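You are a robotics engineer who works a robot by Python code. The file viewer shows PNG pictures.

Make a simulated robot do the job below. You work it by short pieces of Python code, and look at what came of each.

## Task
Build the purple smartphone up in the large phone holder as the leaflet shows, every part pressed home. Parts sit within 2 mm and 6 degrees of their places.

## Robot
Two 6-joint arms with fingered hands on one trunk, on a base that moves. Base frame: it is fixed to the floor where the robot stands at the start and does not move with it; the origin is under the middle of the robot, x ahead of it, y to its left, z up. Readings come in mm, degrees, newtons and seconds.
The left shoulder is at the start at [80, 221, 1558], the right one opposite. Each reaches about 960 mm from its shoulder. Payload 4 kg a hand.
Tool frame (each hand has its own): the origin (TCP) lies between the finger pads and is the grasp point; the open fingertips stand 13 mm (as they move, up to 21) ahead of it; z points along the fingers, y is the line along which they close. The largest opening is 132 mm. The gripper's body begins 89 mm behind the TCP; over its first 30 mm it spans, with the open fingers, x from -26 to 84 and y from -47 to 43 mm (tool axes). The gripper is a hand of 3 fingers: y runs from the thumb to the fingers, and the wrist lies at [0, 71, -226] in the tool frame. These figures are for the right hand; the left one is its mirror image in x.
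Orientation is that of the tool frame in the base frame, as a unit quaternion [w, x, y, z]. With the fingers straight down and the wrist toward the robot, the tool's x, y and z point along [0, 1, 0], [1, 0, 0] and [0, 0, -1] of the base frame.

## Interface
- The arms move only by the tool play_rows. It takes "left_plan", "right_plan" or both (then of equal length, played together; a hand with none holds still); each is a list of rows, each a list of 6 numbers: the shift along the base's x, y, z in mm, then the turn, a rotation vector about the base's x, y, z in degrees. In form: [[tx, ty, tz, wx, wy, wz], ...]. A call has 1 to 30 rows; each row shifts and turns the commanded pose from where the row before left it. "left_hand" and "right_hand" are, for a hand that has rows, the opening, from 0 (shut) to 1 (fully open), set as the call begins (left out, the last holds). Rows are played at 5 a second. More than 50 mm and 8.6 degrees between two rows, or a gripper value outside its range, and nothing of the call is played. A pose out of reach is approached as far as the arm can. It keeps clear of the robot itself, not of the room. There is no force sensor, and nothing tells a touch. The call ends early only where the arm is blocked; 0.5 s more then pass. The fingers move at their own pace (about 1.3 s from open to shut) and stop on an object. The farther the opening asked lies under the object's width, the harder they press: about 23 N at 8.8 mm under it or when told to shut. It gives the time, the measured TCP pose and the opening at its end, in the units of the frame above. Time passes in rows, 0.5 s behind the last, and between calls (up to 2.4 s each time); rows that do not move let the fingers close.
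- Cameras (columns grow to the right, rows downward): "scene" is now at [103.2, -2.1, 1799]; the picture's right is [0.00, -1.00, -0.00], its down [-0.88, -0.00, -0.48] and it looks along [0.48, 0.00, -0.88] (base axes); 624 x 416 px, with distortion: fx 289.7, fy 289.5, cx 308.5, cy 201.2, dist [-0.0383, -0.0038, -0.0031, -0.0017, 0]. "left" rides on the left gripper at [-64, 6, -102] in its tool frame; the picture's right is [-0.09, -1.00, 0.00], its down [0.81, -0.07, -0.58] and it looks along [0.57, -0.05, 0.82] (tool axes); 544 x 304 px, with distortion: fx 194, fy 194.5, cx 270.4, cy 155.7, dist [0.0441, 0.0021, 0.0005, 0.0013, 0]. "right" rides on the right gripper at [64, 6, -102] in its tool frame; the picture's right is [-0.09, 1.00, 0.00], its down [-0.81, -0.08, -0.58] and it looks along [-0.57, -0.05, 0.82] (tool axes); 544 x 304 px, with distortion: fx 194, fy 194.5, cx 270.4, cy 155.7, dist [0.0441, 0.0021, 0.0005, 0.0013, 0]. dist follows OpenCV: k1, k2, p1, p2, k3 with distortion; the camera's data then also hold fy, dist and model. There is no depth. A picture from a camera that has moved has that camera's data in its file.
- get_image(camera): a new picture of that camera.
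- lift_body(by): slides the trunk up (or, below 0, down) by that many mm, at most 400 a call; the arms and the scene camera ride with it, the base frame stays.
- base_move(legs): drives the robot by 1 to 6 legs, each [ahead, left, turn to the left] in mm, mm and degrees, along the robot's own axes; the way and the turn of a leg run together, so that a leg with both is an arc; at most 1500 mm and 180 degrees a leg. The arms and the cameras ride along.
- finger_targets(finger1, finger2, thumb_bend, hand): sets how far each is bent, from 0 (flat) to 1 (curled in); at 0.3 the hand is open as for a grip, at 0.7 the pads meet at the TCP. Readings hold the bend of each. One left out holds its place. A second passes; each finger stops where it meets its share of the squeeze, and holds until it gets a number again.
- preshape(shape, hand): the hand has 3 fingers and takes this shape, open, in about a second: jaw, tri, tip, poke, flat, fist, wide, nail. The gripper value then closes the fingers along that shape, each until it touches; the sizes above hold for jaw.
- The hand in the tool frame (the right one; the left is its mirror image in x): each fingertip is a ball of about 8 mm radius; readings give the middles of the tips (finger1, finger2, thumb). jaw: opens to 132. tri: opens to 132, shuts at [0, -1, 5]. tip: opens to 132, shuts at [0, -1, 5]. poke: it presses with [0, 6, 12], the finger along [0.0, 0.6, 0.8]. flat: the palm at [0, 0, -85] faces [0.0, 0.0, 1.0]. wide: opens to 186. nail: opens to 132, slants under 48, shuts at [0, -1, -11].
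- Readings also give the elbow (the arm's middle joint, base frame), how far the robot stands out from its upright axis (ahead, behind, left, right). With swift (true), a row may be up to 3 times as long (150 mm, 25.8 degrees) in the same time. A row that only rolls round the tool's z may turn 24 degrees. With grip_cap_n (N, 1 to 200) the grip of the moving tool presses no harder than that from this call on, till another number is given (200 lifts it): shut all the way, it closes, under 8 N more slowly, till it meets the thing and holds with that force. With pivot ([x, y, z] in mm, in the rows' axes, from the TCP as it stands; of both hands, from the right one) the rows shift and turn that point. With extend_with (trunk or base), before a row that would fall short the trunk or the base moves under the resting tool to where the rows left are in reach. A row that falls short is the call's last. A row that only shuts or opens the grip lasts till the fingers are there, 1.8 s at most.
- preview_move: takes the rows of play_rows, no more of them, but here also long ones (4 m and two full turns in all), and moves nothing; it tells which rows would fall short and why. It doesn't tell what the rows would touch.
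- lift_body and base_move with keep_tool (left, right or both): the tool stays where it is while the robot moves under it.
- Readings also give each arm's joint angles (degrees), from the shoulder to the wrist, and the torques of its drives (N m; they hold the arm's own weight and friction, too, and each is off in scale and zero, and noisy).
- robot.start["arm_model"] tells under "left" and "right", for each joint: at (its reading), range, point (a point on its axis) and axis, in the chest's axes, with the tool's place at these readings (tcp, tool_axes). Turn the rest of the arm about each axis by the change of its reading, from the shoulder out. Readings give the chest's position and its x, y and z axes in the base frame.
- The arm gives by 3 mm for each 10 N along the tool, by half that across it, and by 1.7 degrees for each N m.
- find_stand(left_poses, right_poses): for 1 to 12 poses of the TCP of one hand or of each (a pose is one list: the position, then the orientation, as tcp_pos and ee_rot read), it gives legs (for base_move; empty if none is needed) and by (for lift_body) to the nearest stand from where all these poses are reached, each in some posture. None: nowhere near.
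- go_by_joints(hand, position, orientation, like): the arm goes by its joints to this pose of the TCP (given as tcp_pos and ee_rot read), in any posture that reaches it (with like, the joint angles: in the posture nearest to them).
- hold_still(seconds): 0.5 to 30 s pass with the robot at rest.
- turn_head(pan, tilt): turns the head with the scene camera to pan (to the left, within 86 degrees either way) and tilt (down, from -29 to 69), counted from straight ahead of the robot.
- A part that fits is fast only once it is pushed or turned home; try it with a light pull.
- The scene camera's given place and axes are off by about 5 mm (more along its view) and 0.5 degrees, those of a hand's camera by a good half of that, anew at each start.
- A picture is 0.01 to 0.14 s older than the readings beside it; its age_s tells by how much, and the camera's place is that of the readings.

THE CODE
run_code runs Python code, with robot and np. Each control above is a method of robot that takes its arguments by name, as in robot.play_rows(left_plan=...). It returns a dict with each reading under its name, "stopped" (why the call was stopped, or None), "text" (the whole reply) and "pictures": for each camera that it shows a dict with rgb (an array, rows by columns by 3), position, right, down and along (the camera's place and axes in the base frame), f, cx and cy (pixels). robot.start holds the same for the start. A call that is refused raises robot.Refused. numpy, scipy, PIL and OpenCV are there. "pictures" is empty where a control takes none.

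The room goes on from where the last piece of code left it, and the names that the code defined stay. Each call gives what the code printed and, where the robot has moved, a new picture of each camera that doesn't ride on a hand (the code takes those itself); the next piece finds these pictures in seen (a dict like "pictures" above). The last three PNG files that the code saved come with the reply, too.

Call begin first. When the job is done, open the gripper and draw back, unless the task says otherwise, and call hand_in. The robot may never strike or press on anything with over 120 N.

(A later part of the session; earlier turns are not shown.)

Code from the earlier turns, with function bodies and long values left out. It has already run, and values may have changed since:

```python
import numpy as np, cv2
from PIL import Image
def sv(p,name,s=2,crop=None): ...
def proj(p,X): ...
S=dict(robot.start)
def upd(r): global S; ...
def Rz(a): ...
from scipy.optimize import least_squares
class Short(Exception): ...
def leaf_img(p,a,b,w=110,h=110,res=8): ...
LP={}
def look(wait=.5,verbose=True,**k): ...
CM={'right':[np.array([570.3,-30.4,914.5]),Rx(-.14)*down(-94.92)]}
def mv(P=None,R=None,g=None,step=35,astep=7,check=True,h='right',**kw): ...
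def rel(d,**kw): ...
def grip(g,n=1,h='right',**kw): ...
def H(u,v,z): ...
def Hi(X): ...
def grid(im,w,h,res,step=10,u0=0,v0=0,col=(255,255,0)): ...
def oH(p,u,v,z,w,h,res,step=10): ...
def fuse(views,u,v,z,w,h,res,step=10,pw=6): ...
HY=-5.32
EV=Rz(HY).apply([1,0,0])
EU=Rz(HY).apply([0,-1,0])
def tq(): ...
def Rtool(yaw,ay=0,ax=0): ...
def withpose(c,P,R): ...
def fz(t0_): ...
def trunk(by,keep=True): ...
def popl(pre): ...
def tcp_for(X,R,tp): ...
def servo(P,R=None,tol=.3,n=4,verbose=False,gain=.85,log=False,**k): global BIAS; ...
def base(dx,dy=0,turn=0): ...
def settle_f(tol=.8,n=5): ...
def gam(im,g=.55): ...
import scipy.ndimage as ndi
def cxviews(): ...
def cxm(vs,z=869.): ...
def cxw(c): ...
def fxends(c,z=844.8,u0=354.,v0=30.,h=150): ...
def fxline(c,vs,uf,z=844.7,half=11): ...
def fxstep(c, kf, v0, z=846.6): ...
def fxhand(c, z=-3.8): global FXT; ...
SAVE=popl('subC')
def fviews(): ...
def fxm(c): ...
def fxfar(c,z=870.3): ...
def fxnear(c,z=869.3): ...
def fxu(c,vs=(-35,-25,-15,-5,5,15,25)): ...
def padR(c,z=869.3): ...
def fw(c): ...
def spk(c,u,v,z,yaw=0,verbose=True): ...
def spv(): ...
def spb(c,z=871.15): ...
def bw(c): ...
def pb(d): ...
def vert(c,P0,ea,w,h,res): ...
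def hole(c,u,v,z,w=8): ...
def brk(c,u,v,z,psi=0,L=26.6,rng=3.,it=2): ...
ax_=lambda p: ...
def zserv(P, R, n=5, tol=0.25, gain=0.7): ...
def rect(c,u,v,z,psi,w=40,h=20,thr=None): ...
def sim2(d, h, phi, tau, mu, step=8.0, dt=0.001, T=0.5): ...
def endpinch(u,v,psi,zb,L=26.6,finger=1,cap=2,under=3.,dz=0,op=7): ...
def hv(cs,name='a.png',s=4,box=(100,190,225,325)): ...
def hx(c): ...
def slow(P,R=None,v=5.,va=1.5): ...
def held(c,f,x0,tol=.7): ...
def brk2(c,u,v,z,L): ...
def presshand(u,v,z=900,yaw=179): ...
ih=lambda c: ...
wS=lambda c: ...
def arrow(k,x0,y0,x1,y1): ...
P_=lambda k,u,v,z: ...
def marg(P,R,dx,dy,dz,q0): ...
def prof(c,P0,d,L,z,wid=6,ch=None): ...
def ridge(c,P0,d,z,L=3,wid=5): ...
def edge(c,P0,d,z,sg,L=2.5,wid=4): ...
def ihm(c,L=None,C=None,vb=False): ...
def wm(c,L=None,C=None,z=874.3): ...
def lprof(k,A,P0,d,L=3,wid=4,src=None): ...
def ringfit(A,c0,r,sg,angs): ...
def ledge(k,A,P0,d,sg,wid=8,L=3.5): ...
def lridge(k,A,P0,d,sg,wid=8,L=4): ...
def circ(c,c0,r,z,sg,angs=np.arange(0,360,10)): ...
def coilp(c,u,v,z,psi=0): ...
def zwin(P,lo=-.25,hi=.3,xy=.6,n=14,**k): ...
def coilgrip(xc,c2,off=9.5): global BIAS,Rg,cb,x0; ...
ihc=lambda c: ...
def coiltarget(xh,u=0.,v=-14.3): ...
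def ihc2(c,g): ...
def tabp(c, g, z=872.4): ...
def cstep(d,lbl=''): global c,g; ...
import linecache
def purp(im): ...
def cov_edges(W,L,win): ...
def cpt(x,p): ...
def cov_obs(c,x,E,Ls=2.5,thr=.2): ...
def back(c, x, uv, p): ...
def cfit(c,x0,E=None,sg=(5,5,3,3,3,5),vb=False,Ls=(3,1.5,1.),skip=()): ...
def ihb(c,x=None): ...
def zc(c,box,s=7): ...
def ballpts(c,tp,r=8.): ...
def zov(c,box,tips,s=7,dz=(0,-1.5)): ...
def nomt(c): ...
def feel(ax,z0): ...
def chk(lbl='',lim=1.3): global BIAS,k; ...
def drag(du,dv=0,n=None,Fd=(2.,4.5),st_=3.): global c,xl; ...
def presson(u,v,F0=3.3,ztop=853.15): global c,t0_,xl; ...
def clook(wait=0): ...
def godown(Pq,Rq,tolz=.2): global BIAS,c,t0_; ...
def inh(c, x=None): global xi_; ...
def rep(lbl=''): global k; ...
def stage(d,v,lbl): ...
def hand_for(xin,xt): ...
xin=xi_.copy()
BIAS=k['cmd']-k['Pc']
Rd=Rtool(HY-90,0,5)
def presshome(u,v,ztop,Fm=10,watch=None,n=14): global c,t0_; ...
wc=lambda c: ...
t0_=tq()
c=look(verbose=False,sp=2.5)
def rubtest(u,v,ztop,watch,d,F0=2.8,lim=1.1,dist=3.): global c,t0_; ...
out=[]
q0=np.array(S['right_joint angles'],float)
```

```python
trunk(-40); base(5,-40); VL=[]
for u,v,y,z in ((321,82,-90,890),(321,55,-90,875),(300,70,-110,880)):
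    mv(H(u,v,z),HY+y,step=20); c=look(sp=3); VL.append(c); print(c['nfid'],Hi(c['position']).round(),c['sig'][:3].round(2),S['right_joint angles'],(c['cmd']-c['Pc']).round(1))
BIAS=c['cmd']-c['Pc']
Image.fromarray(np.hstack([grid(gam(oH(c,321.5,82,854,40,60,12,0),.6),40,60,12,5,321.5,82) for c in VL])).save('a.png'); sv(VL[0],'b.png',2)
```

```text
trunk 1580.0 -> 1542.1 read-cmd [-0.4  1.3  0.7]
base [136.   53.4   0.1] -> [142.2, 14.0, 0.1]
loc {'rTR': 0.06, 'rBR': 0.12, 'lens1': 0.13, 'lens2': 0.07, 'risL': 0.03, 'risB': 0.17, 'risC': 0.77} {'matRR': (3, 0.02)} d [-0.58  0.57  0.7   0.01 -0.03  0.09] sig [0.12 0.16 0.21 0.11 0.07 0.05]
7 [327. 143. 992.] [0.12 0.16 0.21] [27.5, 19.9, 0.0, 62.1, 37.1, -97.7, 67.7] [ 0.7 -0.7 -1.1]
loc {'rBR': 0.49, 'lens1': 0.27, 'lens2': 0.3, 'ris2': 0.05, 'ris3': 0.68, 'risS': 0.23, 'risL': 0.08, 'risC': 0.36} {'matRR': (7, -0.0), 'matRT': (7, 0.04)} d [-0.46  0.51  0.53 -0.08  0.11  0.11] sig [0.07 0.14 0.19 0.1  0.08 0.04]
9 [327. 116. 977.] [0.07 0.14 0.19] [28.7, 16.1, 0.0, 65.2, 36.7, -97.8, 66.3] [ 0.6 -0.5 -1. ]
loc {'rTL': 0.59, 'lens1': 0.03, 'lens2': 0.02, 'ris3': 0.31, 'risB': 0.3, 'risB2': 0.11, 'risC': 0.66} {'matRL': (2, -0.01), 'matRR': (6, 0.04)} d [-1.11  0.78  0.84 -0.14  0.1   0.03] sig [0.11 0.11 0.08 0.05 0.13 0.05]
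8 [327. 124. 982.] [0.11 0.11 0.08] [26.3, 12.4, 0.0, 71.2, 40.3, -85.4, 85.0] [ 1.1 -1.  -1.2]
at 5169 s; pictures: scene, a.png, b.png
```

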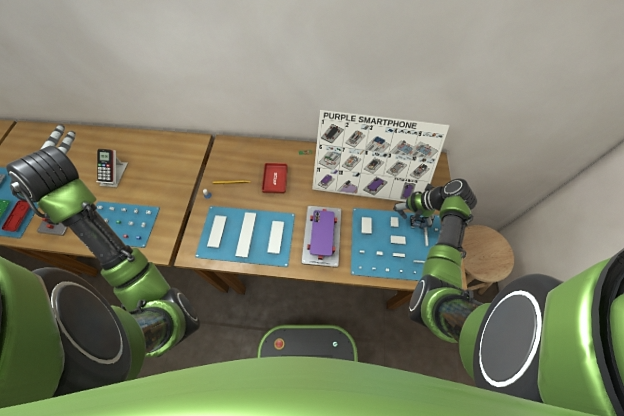

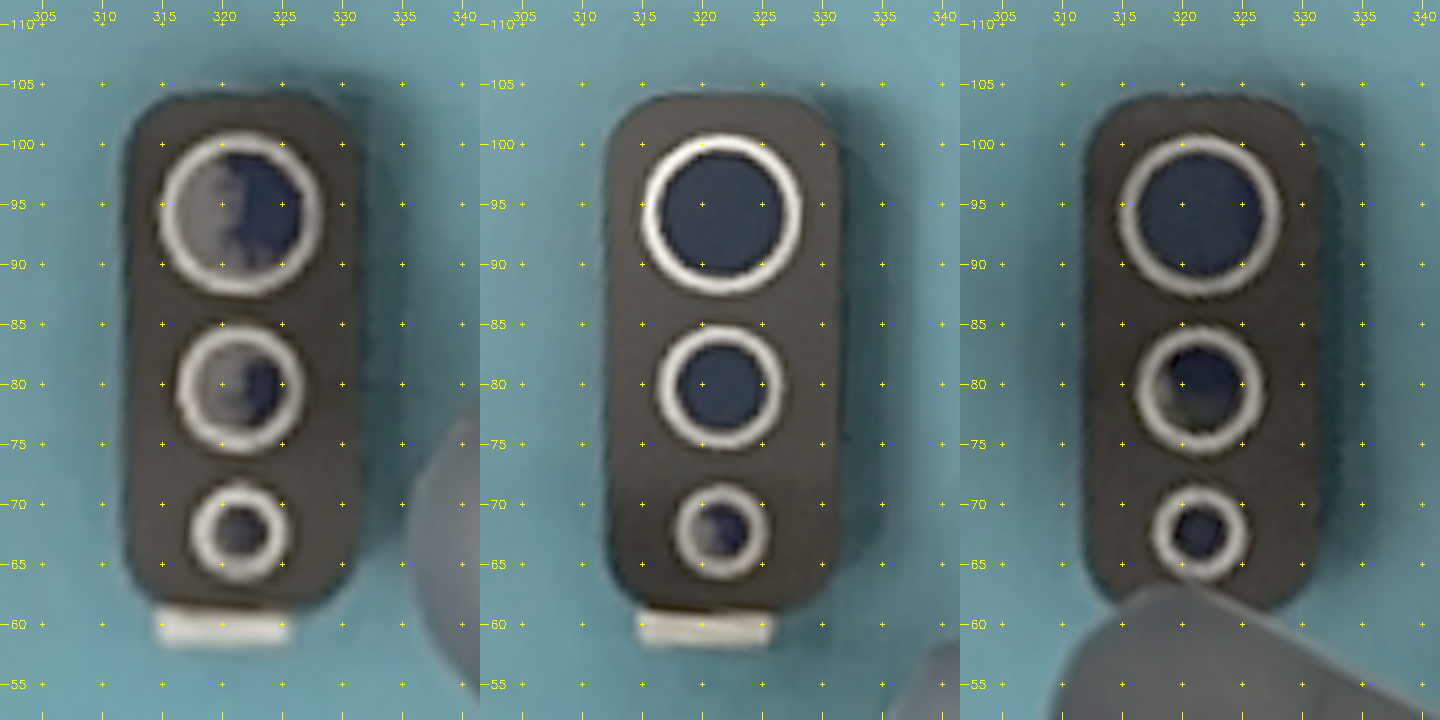

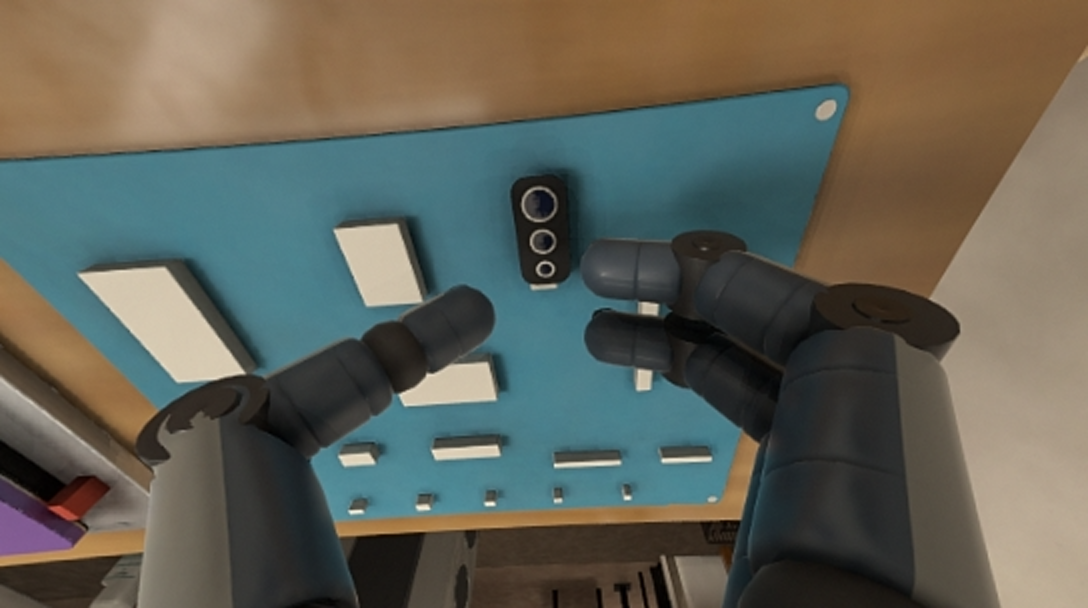

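```python
RINGS=[((0,11.55),6.2),((0,-2.85),4.75),((0,-14.85),3.45)]
def lfit(c,x0,sg=(5,5,3,8,8,8),Ls=(2.2,1.2,.9),vb=False,coarse=0):
    g=c['rgb'].astype(np.float32).min(2); x=np.array(x0,float)
    A=np.radians(np.arange(0,360,20)); D=np.vstack([np.c_[np.cos(A),np.sin(A)]]*3); C=np.repeat([r[0] for r in RINGS],len(A),0); R_=np.repeat([r[1] for r in RINGS],len(A)); P=C+D*R_[:,None]
    def samp(x,q): uv=proj(c,cpt(x,q.reshape(-1,2))).astype(np.float32); return cv2.remap(g,uv[:,:1],uv[:,1:],cv2.INTER_CUBIC).reshape(q.shape[:-1])
    if coarse:
        best=(-1e9,)
        for y in np.arange(-15,15.1,3):
            for du in np.arange(-coarse,coarse+.1,.8):
                for dv in np.arange(-coarse,coarse+.1,.8):
                    xx=x+[du,dv,0,0,0,y]; v=samp(xx,np.array([P,P+D*1.6,P-D*1.6])); sc_=np.minimum(v[0]-v[1],v[0]-v[2]).mean()
                    if sc_>best[0]: best=(sc_,xx)
        x=best[1]
    x0=x.copy()
    for L in Ls:
        s=np.arange(-L,L+.01,.1); v=ndi.gaussian_filter1d(samp(x,P[:,None]+s[None,:,None]*D[:,None]),3,axis=1,mode='nearest'); i=v.argmax(1); ok=(i>0)&(i<len(s)-1)&(v.max(1)-np.maximum(v[:,0],v[:,-1])>(12 if L>1.5 else 5))&(v.max(1)>95)
        if ok.sum()<12: print('few ring points',ok.sum()); return None
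        U=proj(c,cpt(x,P+s[i][:,None]*D))[ok]; Tn=np.c_[-D[:,1],D[:,0]]; t=(proj(c,cpt(x,P+Tn*.2))-proj(c,cpt(x,P)))[ok]; N=np.c_[-t[:,1],t[:,0]]/np.linalg.norm(t,axis=1)[:,None]
        r=least_squares(lambda x:np.r_[((proj(c,cpt(x,P[ok]))-U)*N).sum(1)/.15,(x-x0)/np.array(sg)],x,loss='cauchy',f_scale=1.5); x=r.x
    if vb: print('lfit n',ok.sum(),'rms',np.sqrt(np.mean(r.fun[:-6]**2)).round(2),'sig',np.sqrt(np.diag(np.linalg.inv(r.jac.T@r.jac))).round(2))
    return x.round(2)
XL=np.array([321.6,82.55,854,0,0,0.]); FL=(5,5,.01,.01,.01,8)
for c in VL: print(lfit(c,XL,vb=True),lfit(c,XL,sg=FL))
grip(18/132,5,grip_cap_n=200); Rg=Rtool(HY-90,0,3.5); Pg=tcp_for(H(321.6,82.55,854),Rg,[0,-1.5,-4.7]); print(Hi(Pg).round(2))
mv(Pg+BIAS+[0,0,22],Rg,step=10); c=servo(Pg+[0,0,22],Rg,n=1); mv(Pg+BIAS+[0,0,10],Rg,step=4); c=servo(Pg+[0,0,10],Rg,n=1,verbose=True); t0_=tq(); print(lfit(c,XL,sg=FL))
mv(Pg+BIAS+[0,0,3],Rg,step=2,check=False); c=servo(Pg+[0,0,3],Rg,n=1); print(round(fz(t0_),1),lfit(c,XL,sg=FL),S['right_fingertips']); sv(c,'a.png',2)
```

```text
lfit n 43 rms 1.63 sig [0.06 0.43 1.03 1.13 1.79 0.28]
[321.23  80.73 849.64  -1.99  -8.71  -0.02] [321.84  82.49 854.     0.    -0.     0.31]
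lfit n 43 rms 2.04 sig [0.04 0.13 0.55 1.32 2.25 0.19]
[321.66  81.96 851.08  -2.    10.65   0.33] [321.79  82.41 854.     0.    -0.     0.64]
lfit n 20 rms 1.61 sig [0.08 0.35 1.23 1.8  2.18 0.42]
[321.43  82.14 852.73   0.32 -10.95  -0.97] [321.67  82.31 854.     0.    -0.     0.73]
[322.81  82.55 849.22]
servo [322.7, 82.4, 870.83] [-90.1, 3.41, -0.46] err [ 0.14 -0.12  0.39] n 6 bias [ 0.6 -0.4 -0.2]
loc {'rTR': 0.05, 'lens2': 0.04, 'risL': 0.13, 'risB': 0.2, 'risC': 0.89} {'matRR': (2, 0.02)} d [ 0.21 -0.28  0.48 -0.06 -0.07 -0.05] sig [0.1  0.14 0.17 0.12 0.1  0.06]
loc {'rTR': 0.03, 'lens2': 0.06, 'risL': 0.13, 'risB': 0.24, 'risC': 0.9} {'matRR': (2, 0.03)} d [ 0.12 -0.08 -0.12 -0.13 -0.14 -0.08] sig [0.11 0.16 0.19 0.14 0.11 0.07]
servo [322.89, 82.6, 859.22] [-90.09, 3.35, -0.48] err [-0.05  0.09 -0.  ] n 5 bias [ 0.5 -0.4 -0.9]
[321.68  82.4  854.     0.     0.     1.29]
servo [323.0, 82.4, 852.49] [-90.07, 3.32, -0.5] err [ 0.16  0.18 -0.27] n 5 bias [ 0.6 -0.2 -1.1]
0.8 [321.6   82.33 854.     0.    -0.     0.92] [[11.0, 16.9, -11.1], [-12.3, 16.4, -11.2], [-0.5, -18.3, -12.0]]
at 5177 s; pictures: scene, a.png
```

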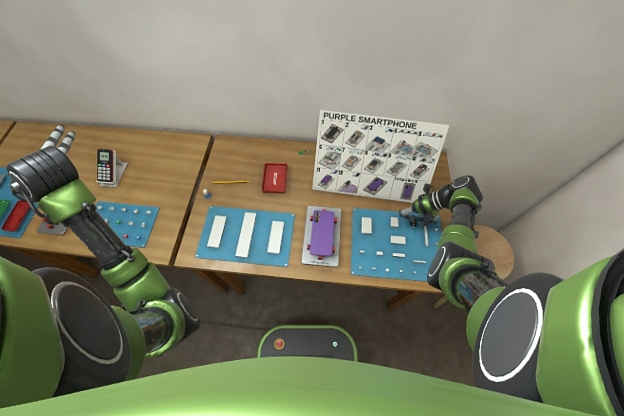

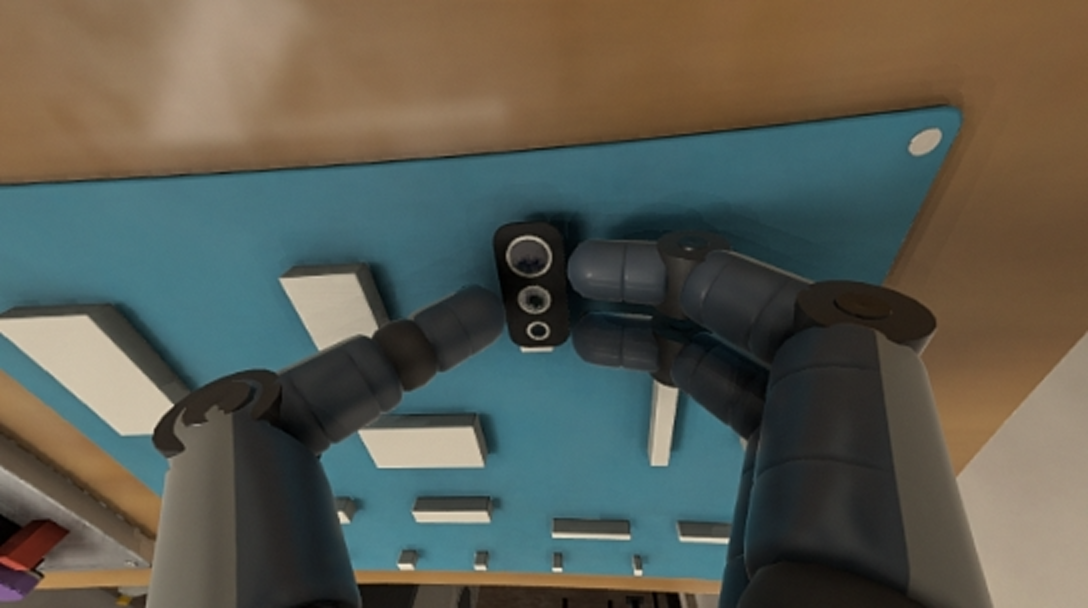

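```python
def ringcal(c):
    g=c['rgb'].astype(np.float32).min(2); A=np.radians(np.arange(0,360,15)); D=np.c_[np.cos(A),np.sin(A)]; out=[]
    for C,r in RINGS:
        s=np.arange(-1.2,1.21,.05); q=np.array(C)+(r+s)[None,:,None]*D[:,None]; uv=proj(c,cpt(XL,q.reshape(-1,2))).astype(np.float32); v=ndi.gaussian_filter1d(cv2.remap(g,uv[:,:1],uv[:,1:],cv2.INTER_CUBIC).reshape(q.shape[:-1]),5,axis=1,mode='nearest'); o=s[v.argmax(1)]
        x=least_squares(lambda x:np.c_[D,np.ones(len(D))]@x-o,np.zeros(3),loss='cauchy',f_scale=.1).x; out.append(np.r_[np.array(C)+x[:2],r+x[2]])
    return np.array(out)
Rr=np.array([ringcal(v) for v in (VL[0],VL[1],c)]); print(Rr.round(2).tolist()); m=Rr.mean(0); RINGS=[((0,m[i,1]),m[i,2]) for i in range(3)]; print(np.round([[r[0][1],r[1]] for r in RINGS],2).tolist(),lfit(c,XL,vb=True))
mv(Pg+BIAS+[0,0,1.2],Rg,step=1,check=False); c=look(verbose=False); rel([0,0,-.7],check=False); ca,ok=zwin(Pg,xy=.7,n=6); print(ok,round(fz(t0_),1),lfit(ca,XL,sg=FL))
SAVE.update(popl('lens'))
if ok:
    grip(4/132,5,grip_cap_n=2); cb=look(verbose=False,wait=1.5); x0=lfit(cb,XL,vb=True,coarse=2,sg=(5,5,1,8,8,8)); print(S['right_fingertips'],S['right_finger_gap'],Hi(cb['Pc']).round(2),x0)
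    def ihl(c): return lfit(withpose(c,cb['Pc'],cb['Rcor']),x0,sg=(5,5,1,8,8,8))
    slow(CM['right'][0]+[0,0,2.5],v=.8); k=look(verbose=False); print('in hand',ihl(k),Hi(k['Pc']).round(2),S['right_fingertips']); hv([ca,cb,k],box=(100,195,225,325))
```

```text
[[[-0.07, 11.58, 5.97], [-0.08, -2.93, 4.48], [-0.08, -14.93, 3.08]], [[0.05, 11.61, 6.0], [0.03, -2.82, 4.5], [0.02, -14.81, 3.08]], [[-0.07, 11.55, 6.0], [-0.03, -2.99, 4.39], [-0.08, -14.94, 3.13]]]
lfit n 33 rms 0.49 sig [0.07 0.3  0.51 0.54 1.1  0.12]
[[11.58, 5.99], [-2.92, 4.46], [-14.89, 3.1]] [321.55  82.53 854.03  -0.04  -0.1   -0.05]
zwin 2 [322.15  82.36 849.47] [ 0.13 -0.67 -0.26] 5
True -0.3 [321.54  82.48 854.    -0.     0.     0.13]
lfit n 21 rms 0.51 sig [0.12 0.43 0.72 0.81 1.68 0.23]
[[11.8, 12.2, -10.9], [-12.2, 11.9, -10.6], [-0.3, -13.1, -11.7]] 9.0 [322.66  82.36 848.77] [320.53  82.61 854.44   0.2   -1.68  -0.19]
in hand [320.48  82.45 854.18  -0.08  -1.17  -0.12] [322.78  82.23 851.  ] [[11.8, 12.2, -10.9], [-12.2, 11.9, -10.6], [-0.3, -13.1, -11.7]]
at 5184 s; pictures: scene, a.png
```

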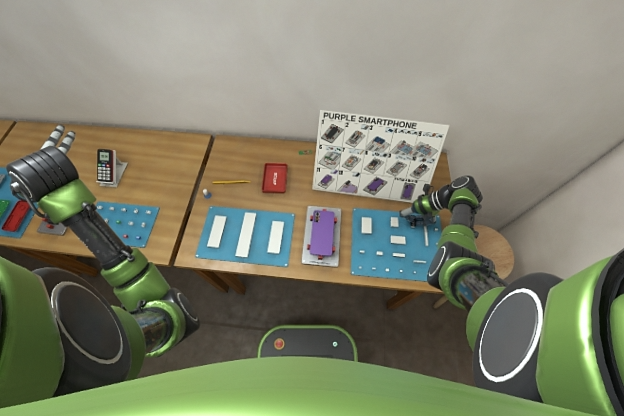

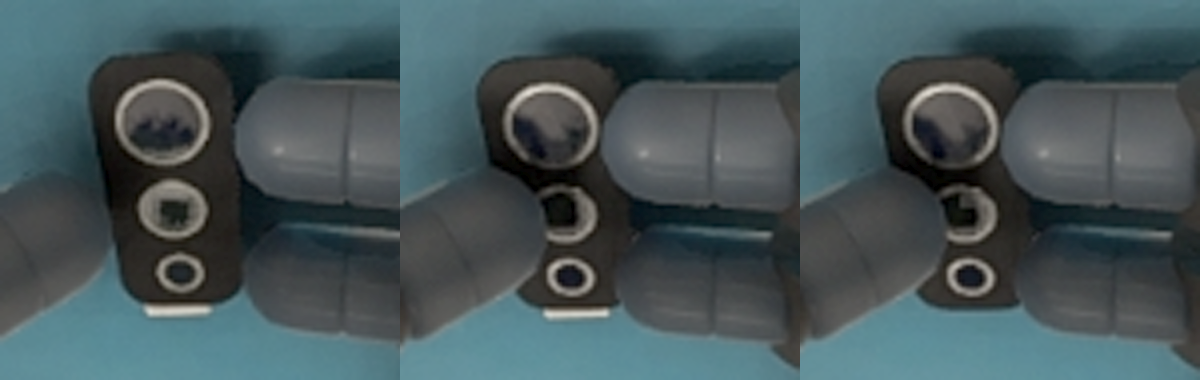

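```python
def lchk(lbl):
    global k,BIAS,xin
    k=look(verbose=False,wait=0,sp=2.5); a=ihl(k); print(lbl,S['time'],Hi(k['Pc']).round(1),k['nfid'],None if a is None else (a-x0).round(2),S['right_finger_gap'])
    if k['nfid']>=5: BIAS=k['cmd']-k['Pc']
    if a is None or np.abs((a-x0)[:3]).max()>1.8: raise Short('moved in hand')
    xin=a
upd(robot.hold_still(seconds=2)); lchk('hold')
slow(CM['right'][0]+[0,0,8.5],v=1.5); lchk('up')
slow(H(255,72,860)+BIAS,v=4); lchk('a'); slow(H(185,62,862)+BIAS,v=4); lchk('b')
XLT=np.array([-22.5,55.1,875.5,0,0,0.])
R2=Rz(-xin[5])*Rtool(HY-90,0,-5); tpl=cb['Rcor'].inv().apply(H(*xin[:3])-cb['Pc']); print('part top centre in tool',tpl.round(2))
slow(H(150,58,886)+BIAS,v=3); lchk('c'); slow(H(60,56,886)+BIAS,R2,v=4); lchk('d')
PT=tcp_for(H(*XLT[:3]),R2,tpl); print(Hi(PT).round(2))
slow(np.r_[PT[:2],884]+BIAS,R2,v=4); lchk('over'); sv(k,'a.png',2)
```

```text
hold 5186.4 [322.8  82.3 851. ] 4 [-0.02 -0.05 -0.07 -0.08  0.6   0.08] 9.0
up 5188.5 [323.4  82.7 858.8] 4 [-0.04 -0.16 -0.23 -0.38  0.36  0.11] 9.0
a 5193.3 [254.6  71.9 860. ] 5 [-0.09 -0.27 -0.45 -0.53  0.37  0.19] 9.0
b 5198.2 [185.7  61.9 863.2] 5 [-0.04 -0.14 -0.22 -0.33 -0.03  0.07] 9.0
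part top centre in tool [ 0.12 -2.49 -5.31]
c 5202.3 [150.   58.1 884.4] 7 [-0.05 -0.14 -0.22 -0.27  0.34  0.01] 9.0
d 5208.2 [ 58.8  54.8 886. ] 10 [-0.08 -0.2  -0.32 -0.36 -0.05  0.09] 9.0
[-19.56  54.98 870.42]
over 5213.3 [-18.5  54.3 884.2] 10 [-0.04  0.    0.02 -0.02 -0.18  0.06] 9.0
at 5213 s; pictures: scene, a.png
```

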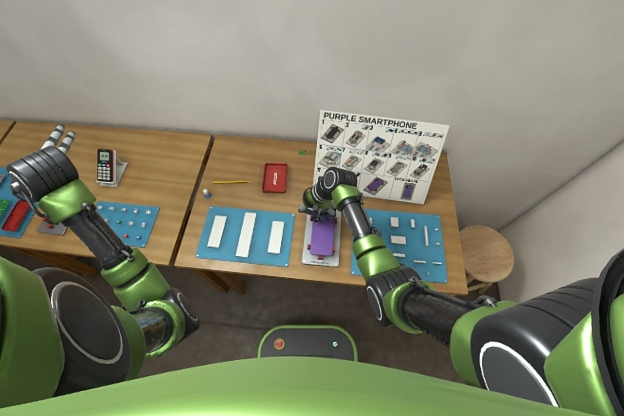

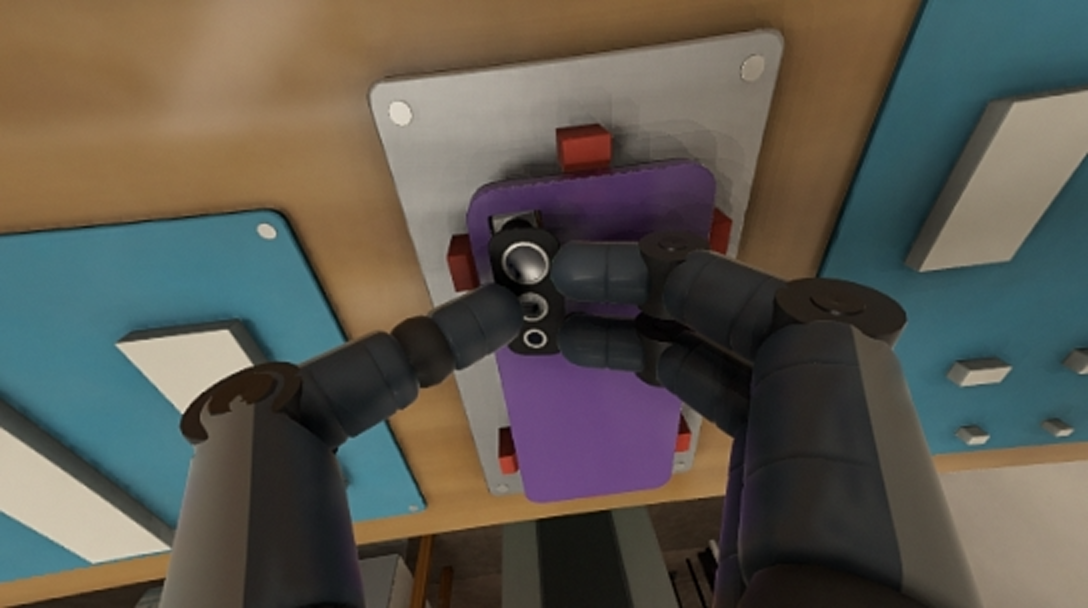

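```python
slow(PT+BIAS+[0,0,7.5],R2,v=1.5); c=servo(PT+[0,0,7.5],R2,n=2,tol=.25); t0_=tq(); zc0=(c['cmd']-c['Pc'])[2]
for i in range(12):
    e=PT-c['Pc']; rel([np.clip(e[0]*.4,-.25,.25),np.clip(e[1]*.4,-.25,.25),-.55],step=1,check=False); c=look(verbose=False,wait=0,sp=1.5); F=fz(t0_); a=ihl(c); print((Hi(c['Pc'])-Hi(PT)).round(2),'lag',round((c['cmd']-c['Pc'])[2]-zc0,2),round(F,1),(a-x0).round(2),np.array(S['right_fingertips'])[:,1])
    if F>1.8 or c['Pc'][2]-PT[2]<2.6 or (c['cmd']-c['Pc'])[2]-zc0<-1.6 or abs(a[4]-x0[4])>3: break
sv(c,'a.png',2)
```

```text
servo [-19.59, 55.62, 877.92] [-89.97, -4.97, 0.5] err [-0.64  0.03  0.  ] n 8 bias [ 2.8  0.1 -1.2]
[-0.07  0.65  7.47] lag -0.53 0.9 [-0.07 -0.18 -0.28 -0.34 -0.39  0.02] [ 12.2  11.9 -13.1]
[0.03 0.47 6.97] lag -0.58 -1.0 [-0.08 -0.21 -0.31 -0.32 -0.23  0.06] [ 12.2  11.9 -13.1]
[-0.24  0.16  6.39] lag -0.55 0.2 [-0.06 -0.07 -0.09 -0.1  -0.13  0.05] [ 12.2  11.9 -13.1]
[-0.53 -0.57  5.56] lag -0.27 -0.1 [-0.06 -0.1  -0.14 -0.19  0.07  0.07] [ 12.2  11.9 -13.1]
[-0.31  0.45  4.49] lag 0.25 0.2 [-0.05 -0.06 -0.08 -0.12 -0.1   0.04] [ 12.2  11.9 -13.1]
[-0.19  0.25  4.97] lag -0.78 -0.0 [-0.07 -0.2  -0.31 -0.39 -0.22  0.08] [ 12.2  11.9 -13.1]
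[-0.07  0.12  4.54] lag -0.9 -0.6 [-0.07 -0.08 -0.12 -0.18  0.01  0.09] [ 12.2  11.9 -13.1]
[0.05 0.15 4.27] lag -1.17 0.3 [-0.06 -0.14 -0.2  -0.21 -0.4   0.04] [ 12.2  11.9 -13.1]
[0.22 0.12 3.5 ] lag -0.96 0.2 [-0.08 -0.2  -0.31 -0.34 -0.67  0.05] [ 12.2  11.9 -13.1]
[ 0.35 -0.02  2.96] lag -0.97 -1.2 [-0.08 -0.21 -0.32 -0.34 -0.14  0.07] [ 12.2  11.9 -13.1]
[0.42 0.14 2.8 ] lag -1.36 0.2 [-0.08 -0.22 -0.34 -0.36 -0.22  0.05] [ 12.2  11.9 -13.1]
[-0.25 -0.06  2.11] lag -1.22 0.7 [-0.08 -0.32 -0.47 -0.51 -0.46  0.06] [ 12.2  11.9 -13.1]
at 5223 s; pictures: scene, a.png
```

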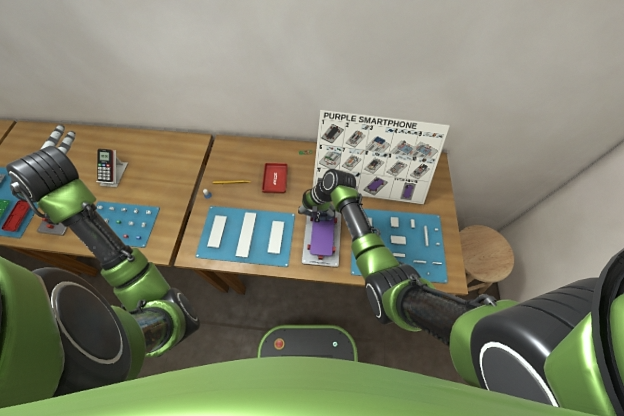

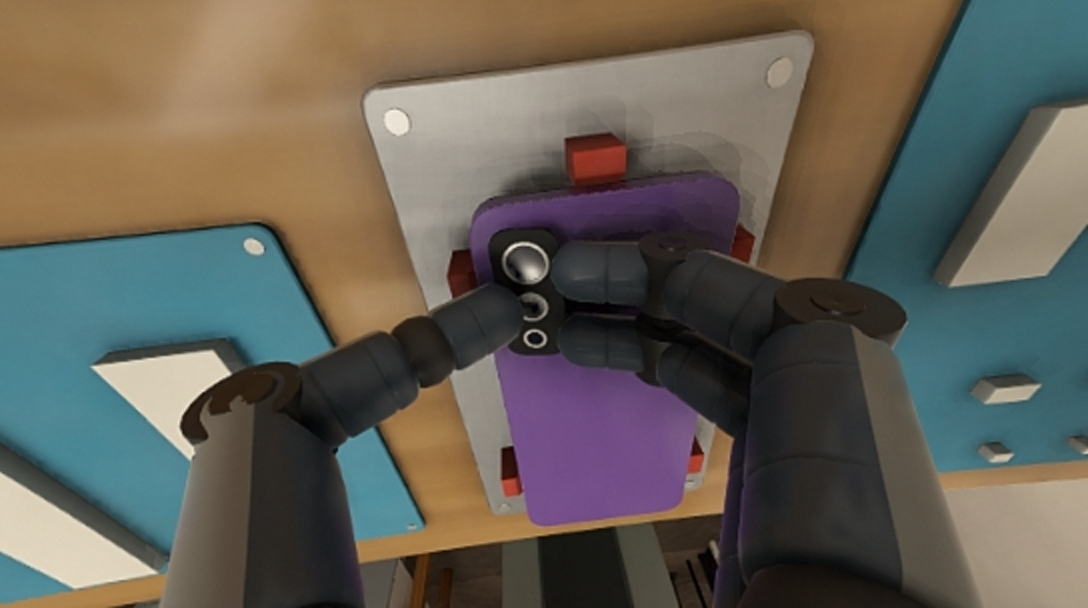

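```python
grip(20/132,5,grip_cap_n=200); c=look(verbose=False); print(Hi(c['Pc']).round(2),round(fz(t0_),1),lfit(c,XLT,coarse=4,vb=True)); c_r=c
rel([0,0,16],step=3,check=False); c=look(verbose=False); xl=lfit(c,XLT,coarse=4,vb=True); print(xl,lfit(c,xl*[1,1,0,0,0,1]+[0,0,875.5,0,0,0],sg=FL))
grip(70/132,6); rel(-EV*25,step=10); c2=look(verbose=False); print(lfit(c2,xl,vb=True),lfit(c2,xl*[1,1,0,0,0,1]+[0,0,875.5,0,0,0],sg=FL))
Image.fromarray(np.hstack([grid(gam(oH(v,-20,55,875.3,50,70,9,0),.6),50,70,9,5,-20,55) for v in (c_r,c,c2)])).save('a.png')
```

```text
lfit n 50 rms 0.88 sig [0.02 0.24 0.4  0.44 0.95 0.11]
[-19.54  54.93 871.91] 0.9 [-22.33  54.97 875.56   0.14  -0.85  -0.48]
lfit n 47 rms 1.1 sig [0.03 0.29 0.55 0.58 1.26 0.17]
[-22.33  54.62 874.79  -0.11  -0.29  -0.41] [-22.31  54.98 875.5    0.     0.    -0.32]
lfit n 52 rms 0.55 sig [0.02 0.1  0.35 0.6  1.48 0.1 ]
[-22.28  54.88 875.74   0.46   0.44  -0.43] [-22.28  54.8  875.5    0.     0.    -0.42]
at 5231 s; pictures: scene, a.png
```

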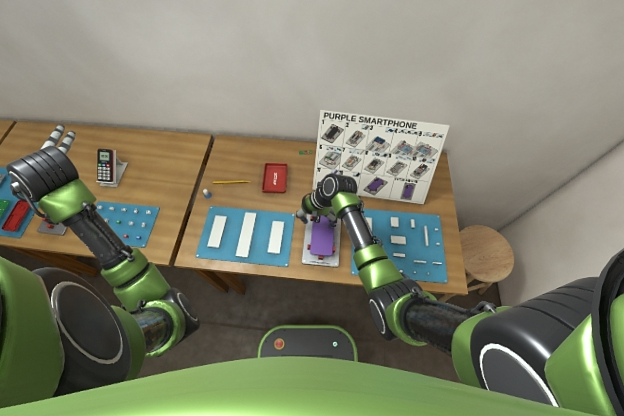

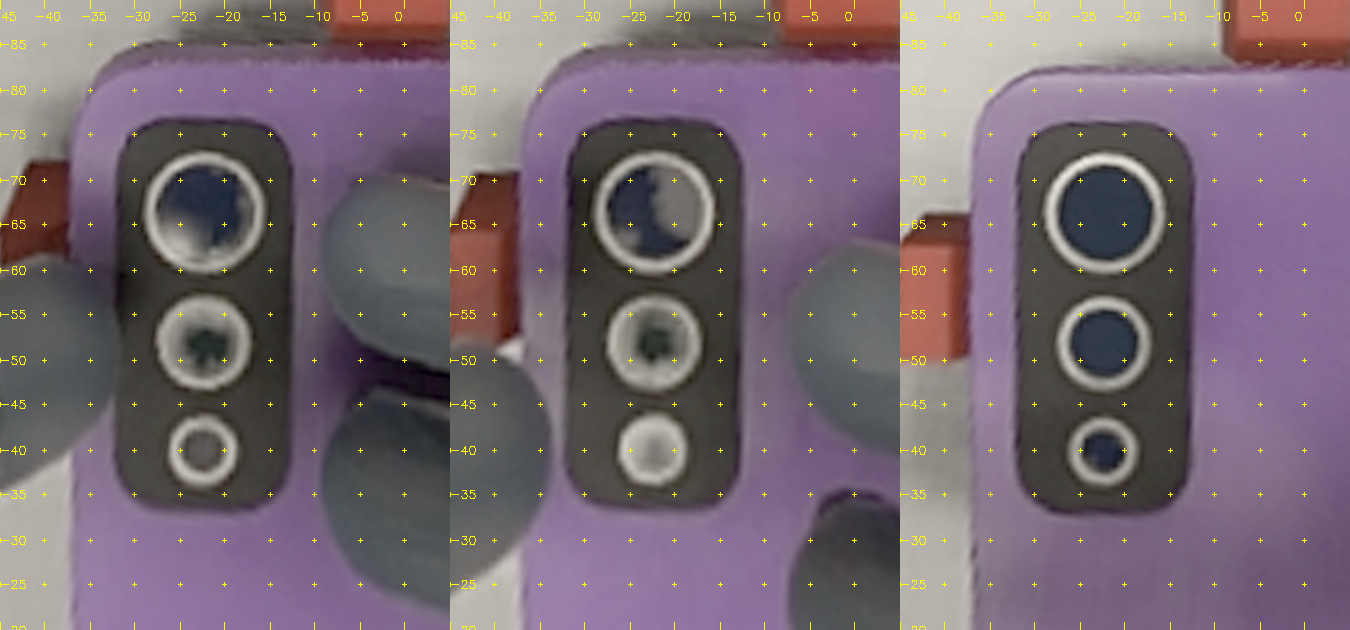

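```python
rel([0,0,12],step=6); upd(robot.preshape(shape='jaw',hand='right')); grip(0,8,grip_cap_n=200); XLN=np.array([-22.3,54.9,875.5,0,0,-.4])
def wl(c):
    a=lfit(c,XLN,sg=FL); return XLN*np.nan if a is None else a
presshome(-22.3,54.9,875.5,Fm=8,watch=wl); sv(c,'b.png',2)
rel([0,0,8],step=4); rel(-EV*35,step=10); c2=look(verbose=False); print(lfit(c2,XLN,vb=True),wl(c2),wc(c2))
Image.fromarray(grid(gam(oH(c2,-20,55,875.3,50,70,9,0),.6),50,70,9,5,-20,55)).save('a.png')
```

```text
servo [-23.58, 54.81, 895.46] [-89.99, 4.71, -0.11] err [ 0.11  0.25 -0.78] n 8 bias [ 3.   0.3 -2.1]
few ring points 2
  before [nan nan nan nan nan nan]
few ring points 1
   [-0.52 -0.26  1.75] 8 -0.2 [nan nan nan nan nan nan]
few ring points 1
   [-1.05 -0.18  1.54] 8 -0.3 [nan nan nan nan nan nan]
few ring points 1
   [-0.7  -0.21  0.78] 8 -0.6 [nan nan nan nan nan nan]
few ring points 0
   [-0.45  0.62 -0.41] 8 0.1 [nan nan nan nan nan nan]
few ring points 1
   [-0.34  0.46 -0.94] 8 2.0 [nan nan nan nan nan nan]
few ring points 0
   [-0.78  0.86 -1.  ] 8 2.9 [nan nan nan nan nan nan]
few ring points 0
   [-0.64  0.74 -1.29] 8 4.6 [nan nan nan nan nan nan]
few ring points 0
   [-0.61  0.59 -1.35] 8 3.5 [nan nan nan nan nan nan]
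few ring points 0
   [-0.42  0.63 -1.52] 8 4.7 [nan nan nan nan nan nan]
few ring points 0
   [-0.46  0.6  -1.55] 8 6.6 [nan nan nan nan nan nan]
few ring points 0
   [-0.2   0.71 -1.7 ] 8 8.1 [nan nan nan nan nan nan]
few ring points 5
  after [nan nan nan nan nan nan]
lfit n 50 rms 0.78 sig [0.07 0.13 0.64 1.1  2.47 0.16]
[-22.86  55.23 874.92  -0.71   0.65  -0.4 ] [-22.79  55.35 875.5   -0.     0.    -0.47] [  0.24   0.17 873.05  -0.09  -0.21   0.03]
at 5255 s; pictures: scene, b.png, a.png
```

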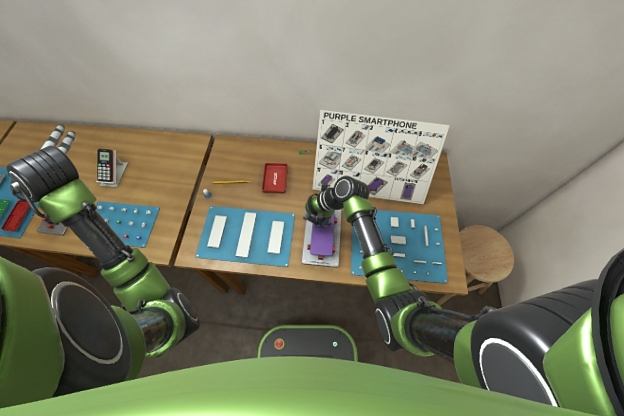

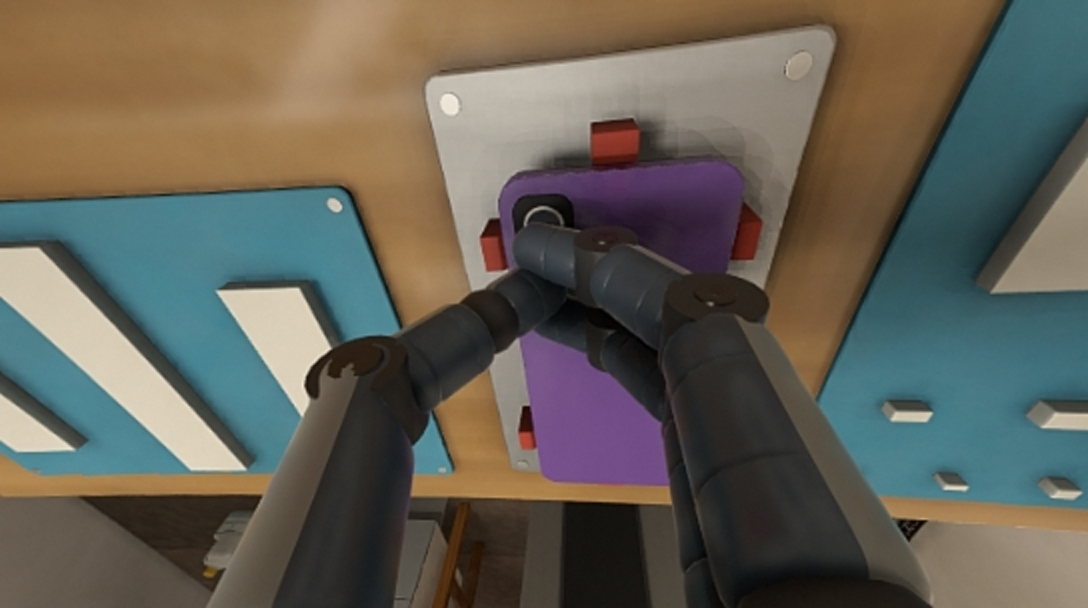

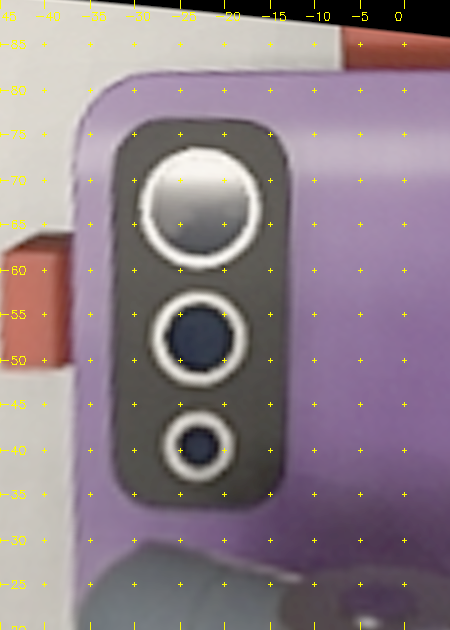

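```python
XLN=np.array([-22.8,55.3,875.5,0,0,-.45])
def wl(c):
    a=lfit(c,XLN,sg=(5,5,.01,.01,.01,.3)); return XLN*np.nan if a is None else a
BIAS=c2['cmd']-c2['Pc']; Pd=tcp_for(H(-23.5,34,875.5),Rd,[0,2.6,12.0]); mv(Pd+BIAS+[0,0,7],Rd,step=6); servo(Pd+[0,0,7],Rd,n=2)
rubtest(-23.5,34,875.5,wl,EU,F0=3.2,dist=2.6)
rel([0,0,8],step=4); rel(-EV*15,step=10); c2=look(verbose=False); print(lfit(c2,XLN,vb=True),lfit(c2,XLN,sg=FL),wc(c2))
```

```text
servo [-25.08, 34.45, 894.36] [-89.97, 5.13, -0.47] err [-0.45  0.    0.32] n 9 bias [ 2.5 -0.4 -2.3]
[-22.9   55.32 875.5    0.     0.    -0.49]
[ 0.15  0.11 -1.2 ] 3.4 [-22.9   55.39 875.5    0.     0.    -0.55]
[ 0.16  0.15 -1.18] 4.2 [-22.89  55.39 875.5    0.     0.    -0.4 ] [ 0.8  3.  -0.7]
[ 0.31  0.13 -1.21] 4.8 [-22.89  55.41 875.5    0.     0.    -0.48] [ 0.   3.  -0.7]
[ 0.79  0.08 -1.45] 4.9 [-22.87  55.4  875.5    0.     0.    -0.43] [ 0.   3.  -0.7]
[ 0.9   0.02 -1.47] 5.2 [-22.84  55.38 875.5    0.     0.    -0.41] [ 0.   3.  -0.7]
[ 2.04 -0.35 -1.36] 4.5 [-22.86  55.4  875.5    0.    -0.    -0.47] [ 0.   3.  -0.7]
[ 2.96 -0.55 -1.65] 5.8 [-22.82  55.44 875.5    0.     0.    -0.39] [ 0.   3.  -0.7]
[-22.93  55.36 875.5    0.     0.    -0.47]
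lfit n 48 rms 0.81 sig [0.1  0.15 0.73 1.15 2.18 0.17]
[-22.82  55.3  875.33  -0.62   1.47  -0.35] [-22.81  55.32 875.5   -0.     0.    -0.41] [  0.24  -2.5  872.56   0.49   0.18  -0.15]
at 5271 s; pictures: scene
```

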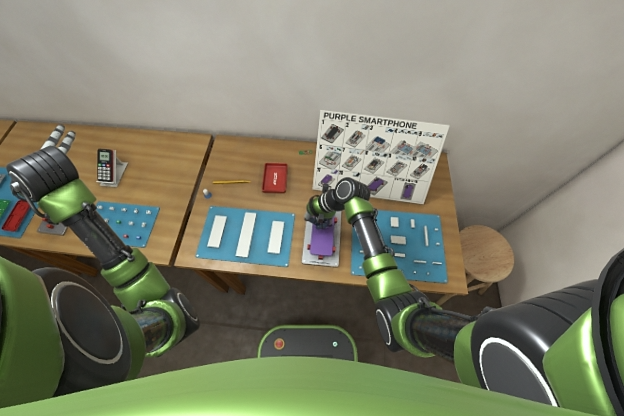

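```python
rel([0,0,10],step=6); grip(110/132,8,grip_cap_n=200); VF=[]
for u,v,y,z in ((0,30,-90,910),(0,-10,-90,910),(0,-50,-90,905),(-70,0,-90,905),(75,-10,-90,905)):
    mv(H(u,v,z)+BIAS,HY+y,step=15); c=look(verbose=False,sp=2.5); VF.append(c); print(c['nfid'],Hi(c['position']).round(),wc(c),lfit(c,XLN,sg=FL) if v>-30 else '')
top=gam(fuse(VF[:3],0,0,873.85,130,220,4,20),.7); lf=np.hstack([leaf_img(*LP[k_],w=100,h=110,res=4) for k_ in ('F',)]); lf2=leaf_img(*LP['A'],w=100,h=110,res=4)
Image.fromarray(np.hstack([top,np.vstack([lf,lf2])])).save('a.png'); sv(VF[3],'b.png',2.5); sv(VF[4],'c.png',2.5)
```

```text
12 [   7.   91. 1012.] [  0.28   0.7  872.82  -1.11   0.22  -0.57] [-22.87  55.37 875.5   -0.     0.    -0.43]
11 [   7.   51. 1011.] [  0.24  -1.86 872.74   0.71  -0.    -0.03] [-22.79  55.38 875.5   -0.     0.    -0.36]
7 [   8.   12. 1007.] [  0.11  -0.32 873.15   0.13  -0.03   0.08] 
10 [ -62.   61. 1006.] [ -0.22  -1.62 873.32   1.02  -0.22   0.49] [-22.75  55.33 875.5    0.    -0.    -0.3 ]
8 [  83.   52. 1006.] [  2.12  -1.91 874.01   1.51   1.59  -1.06] [-22.54  55.37 875.5    0.    -0.    -0.57]
at 5284 s; pictures: scene, a.png, b.png, c.png
```

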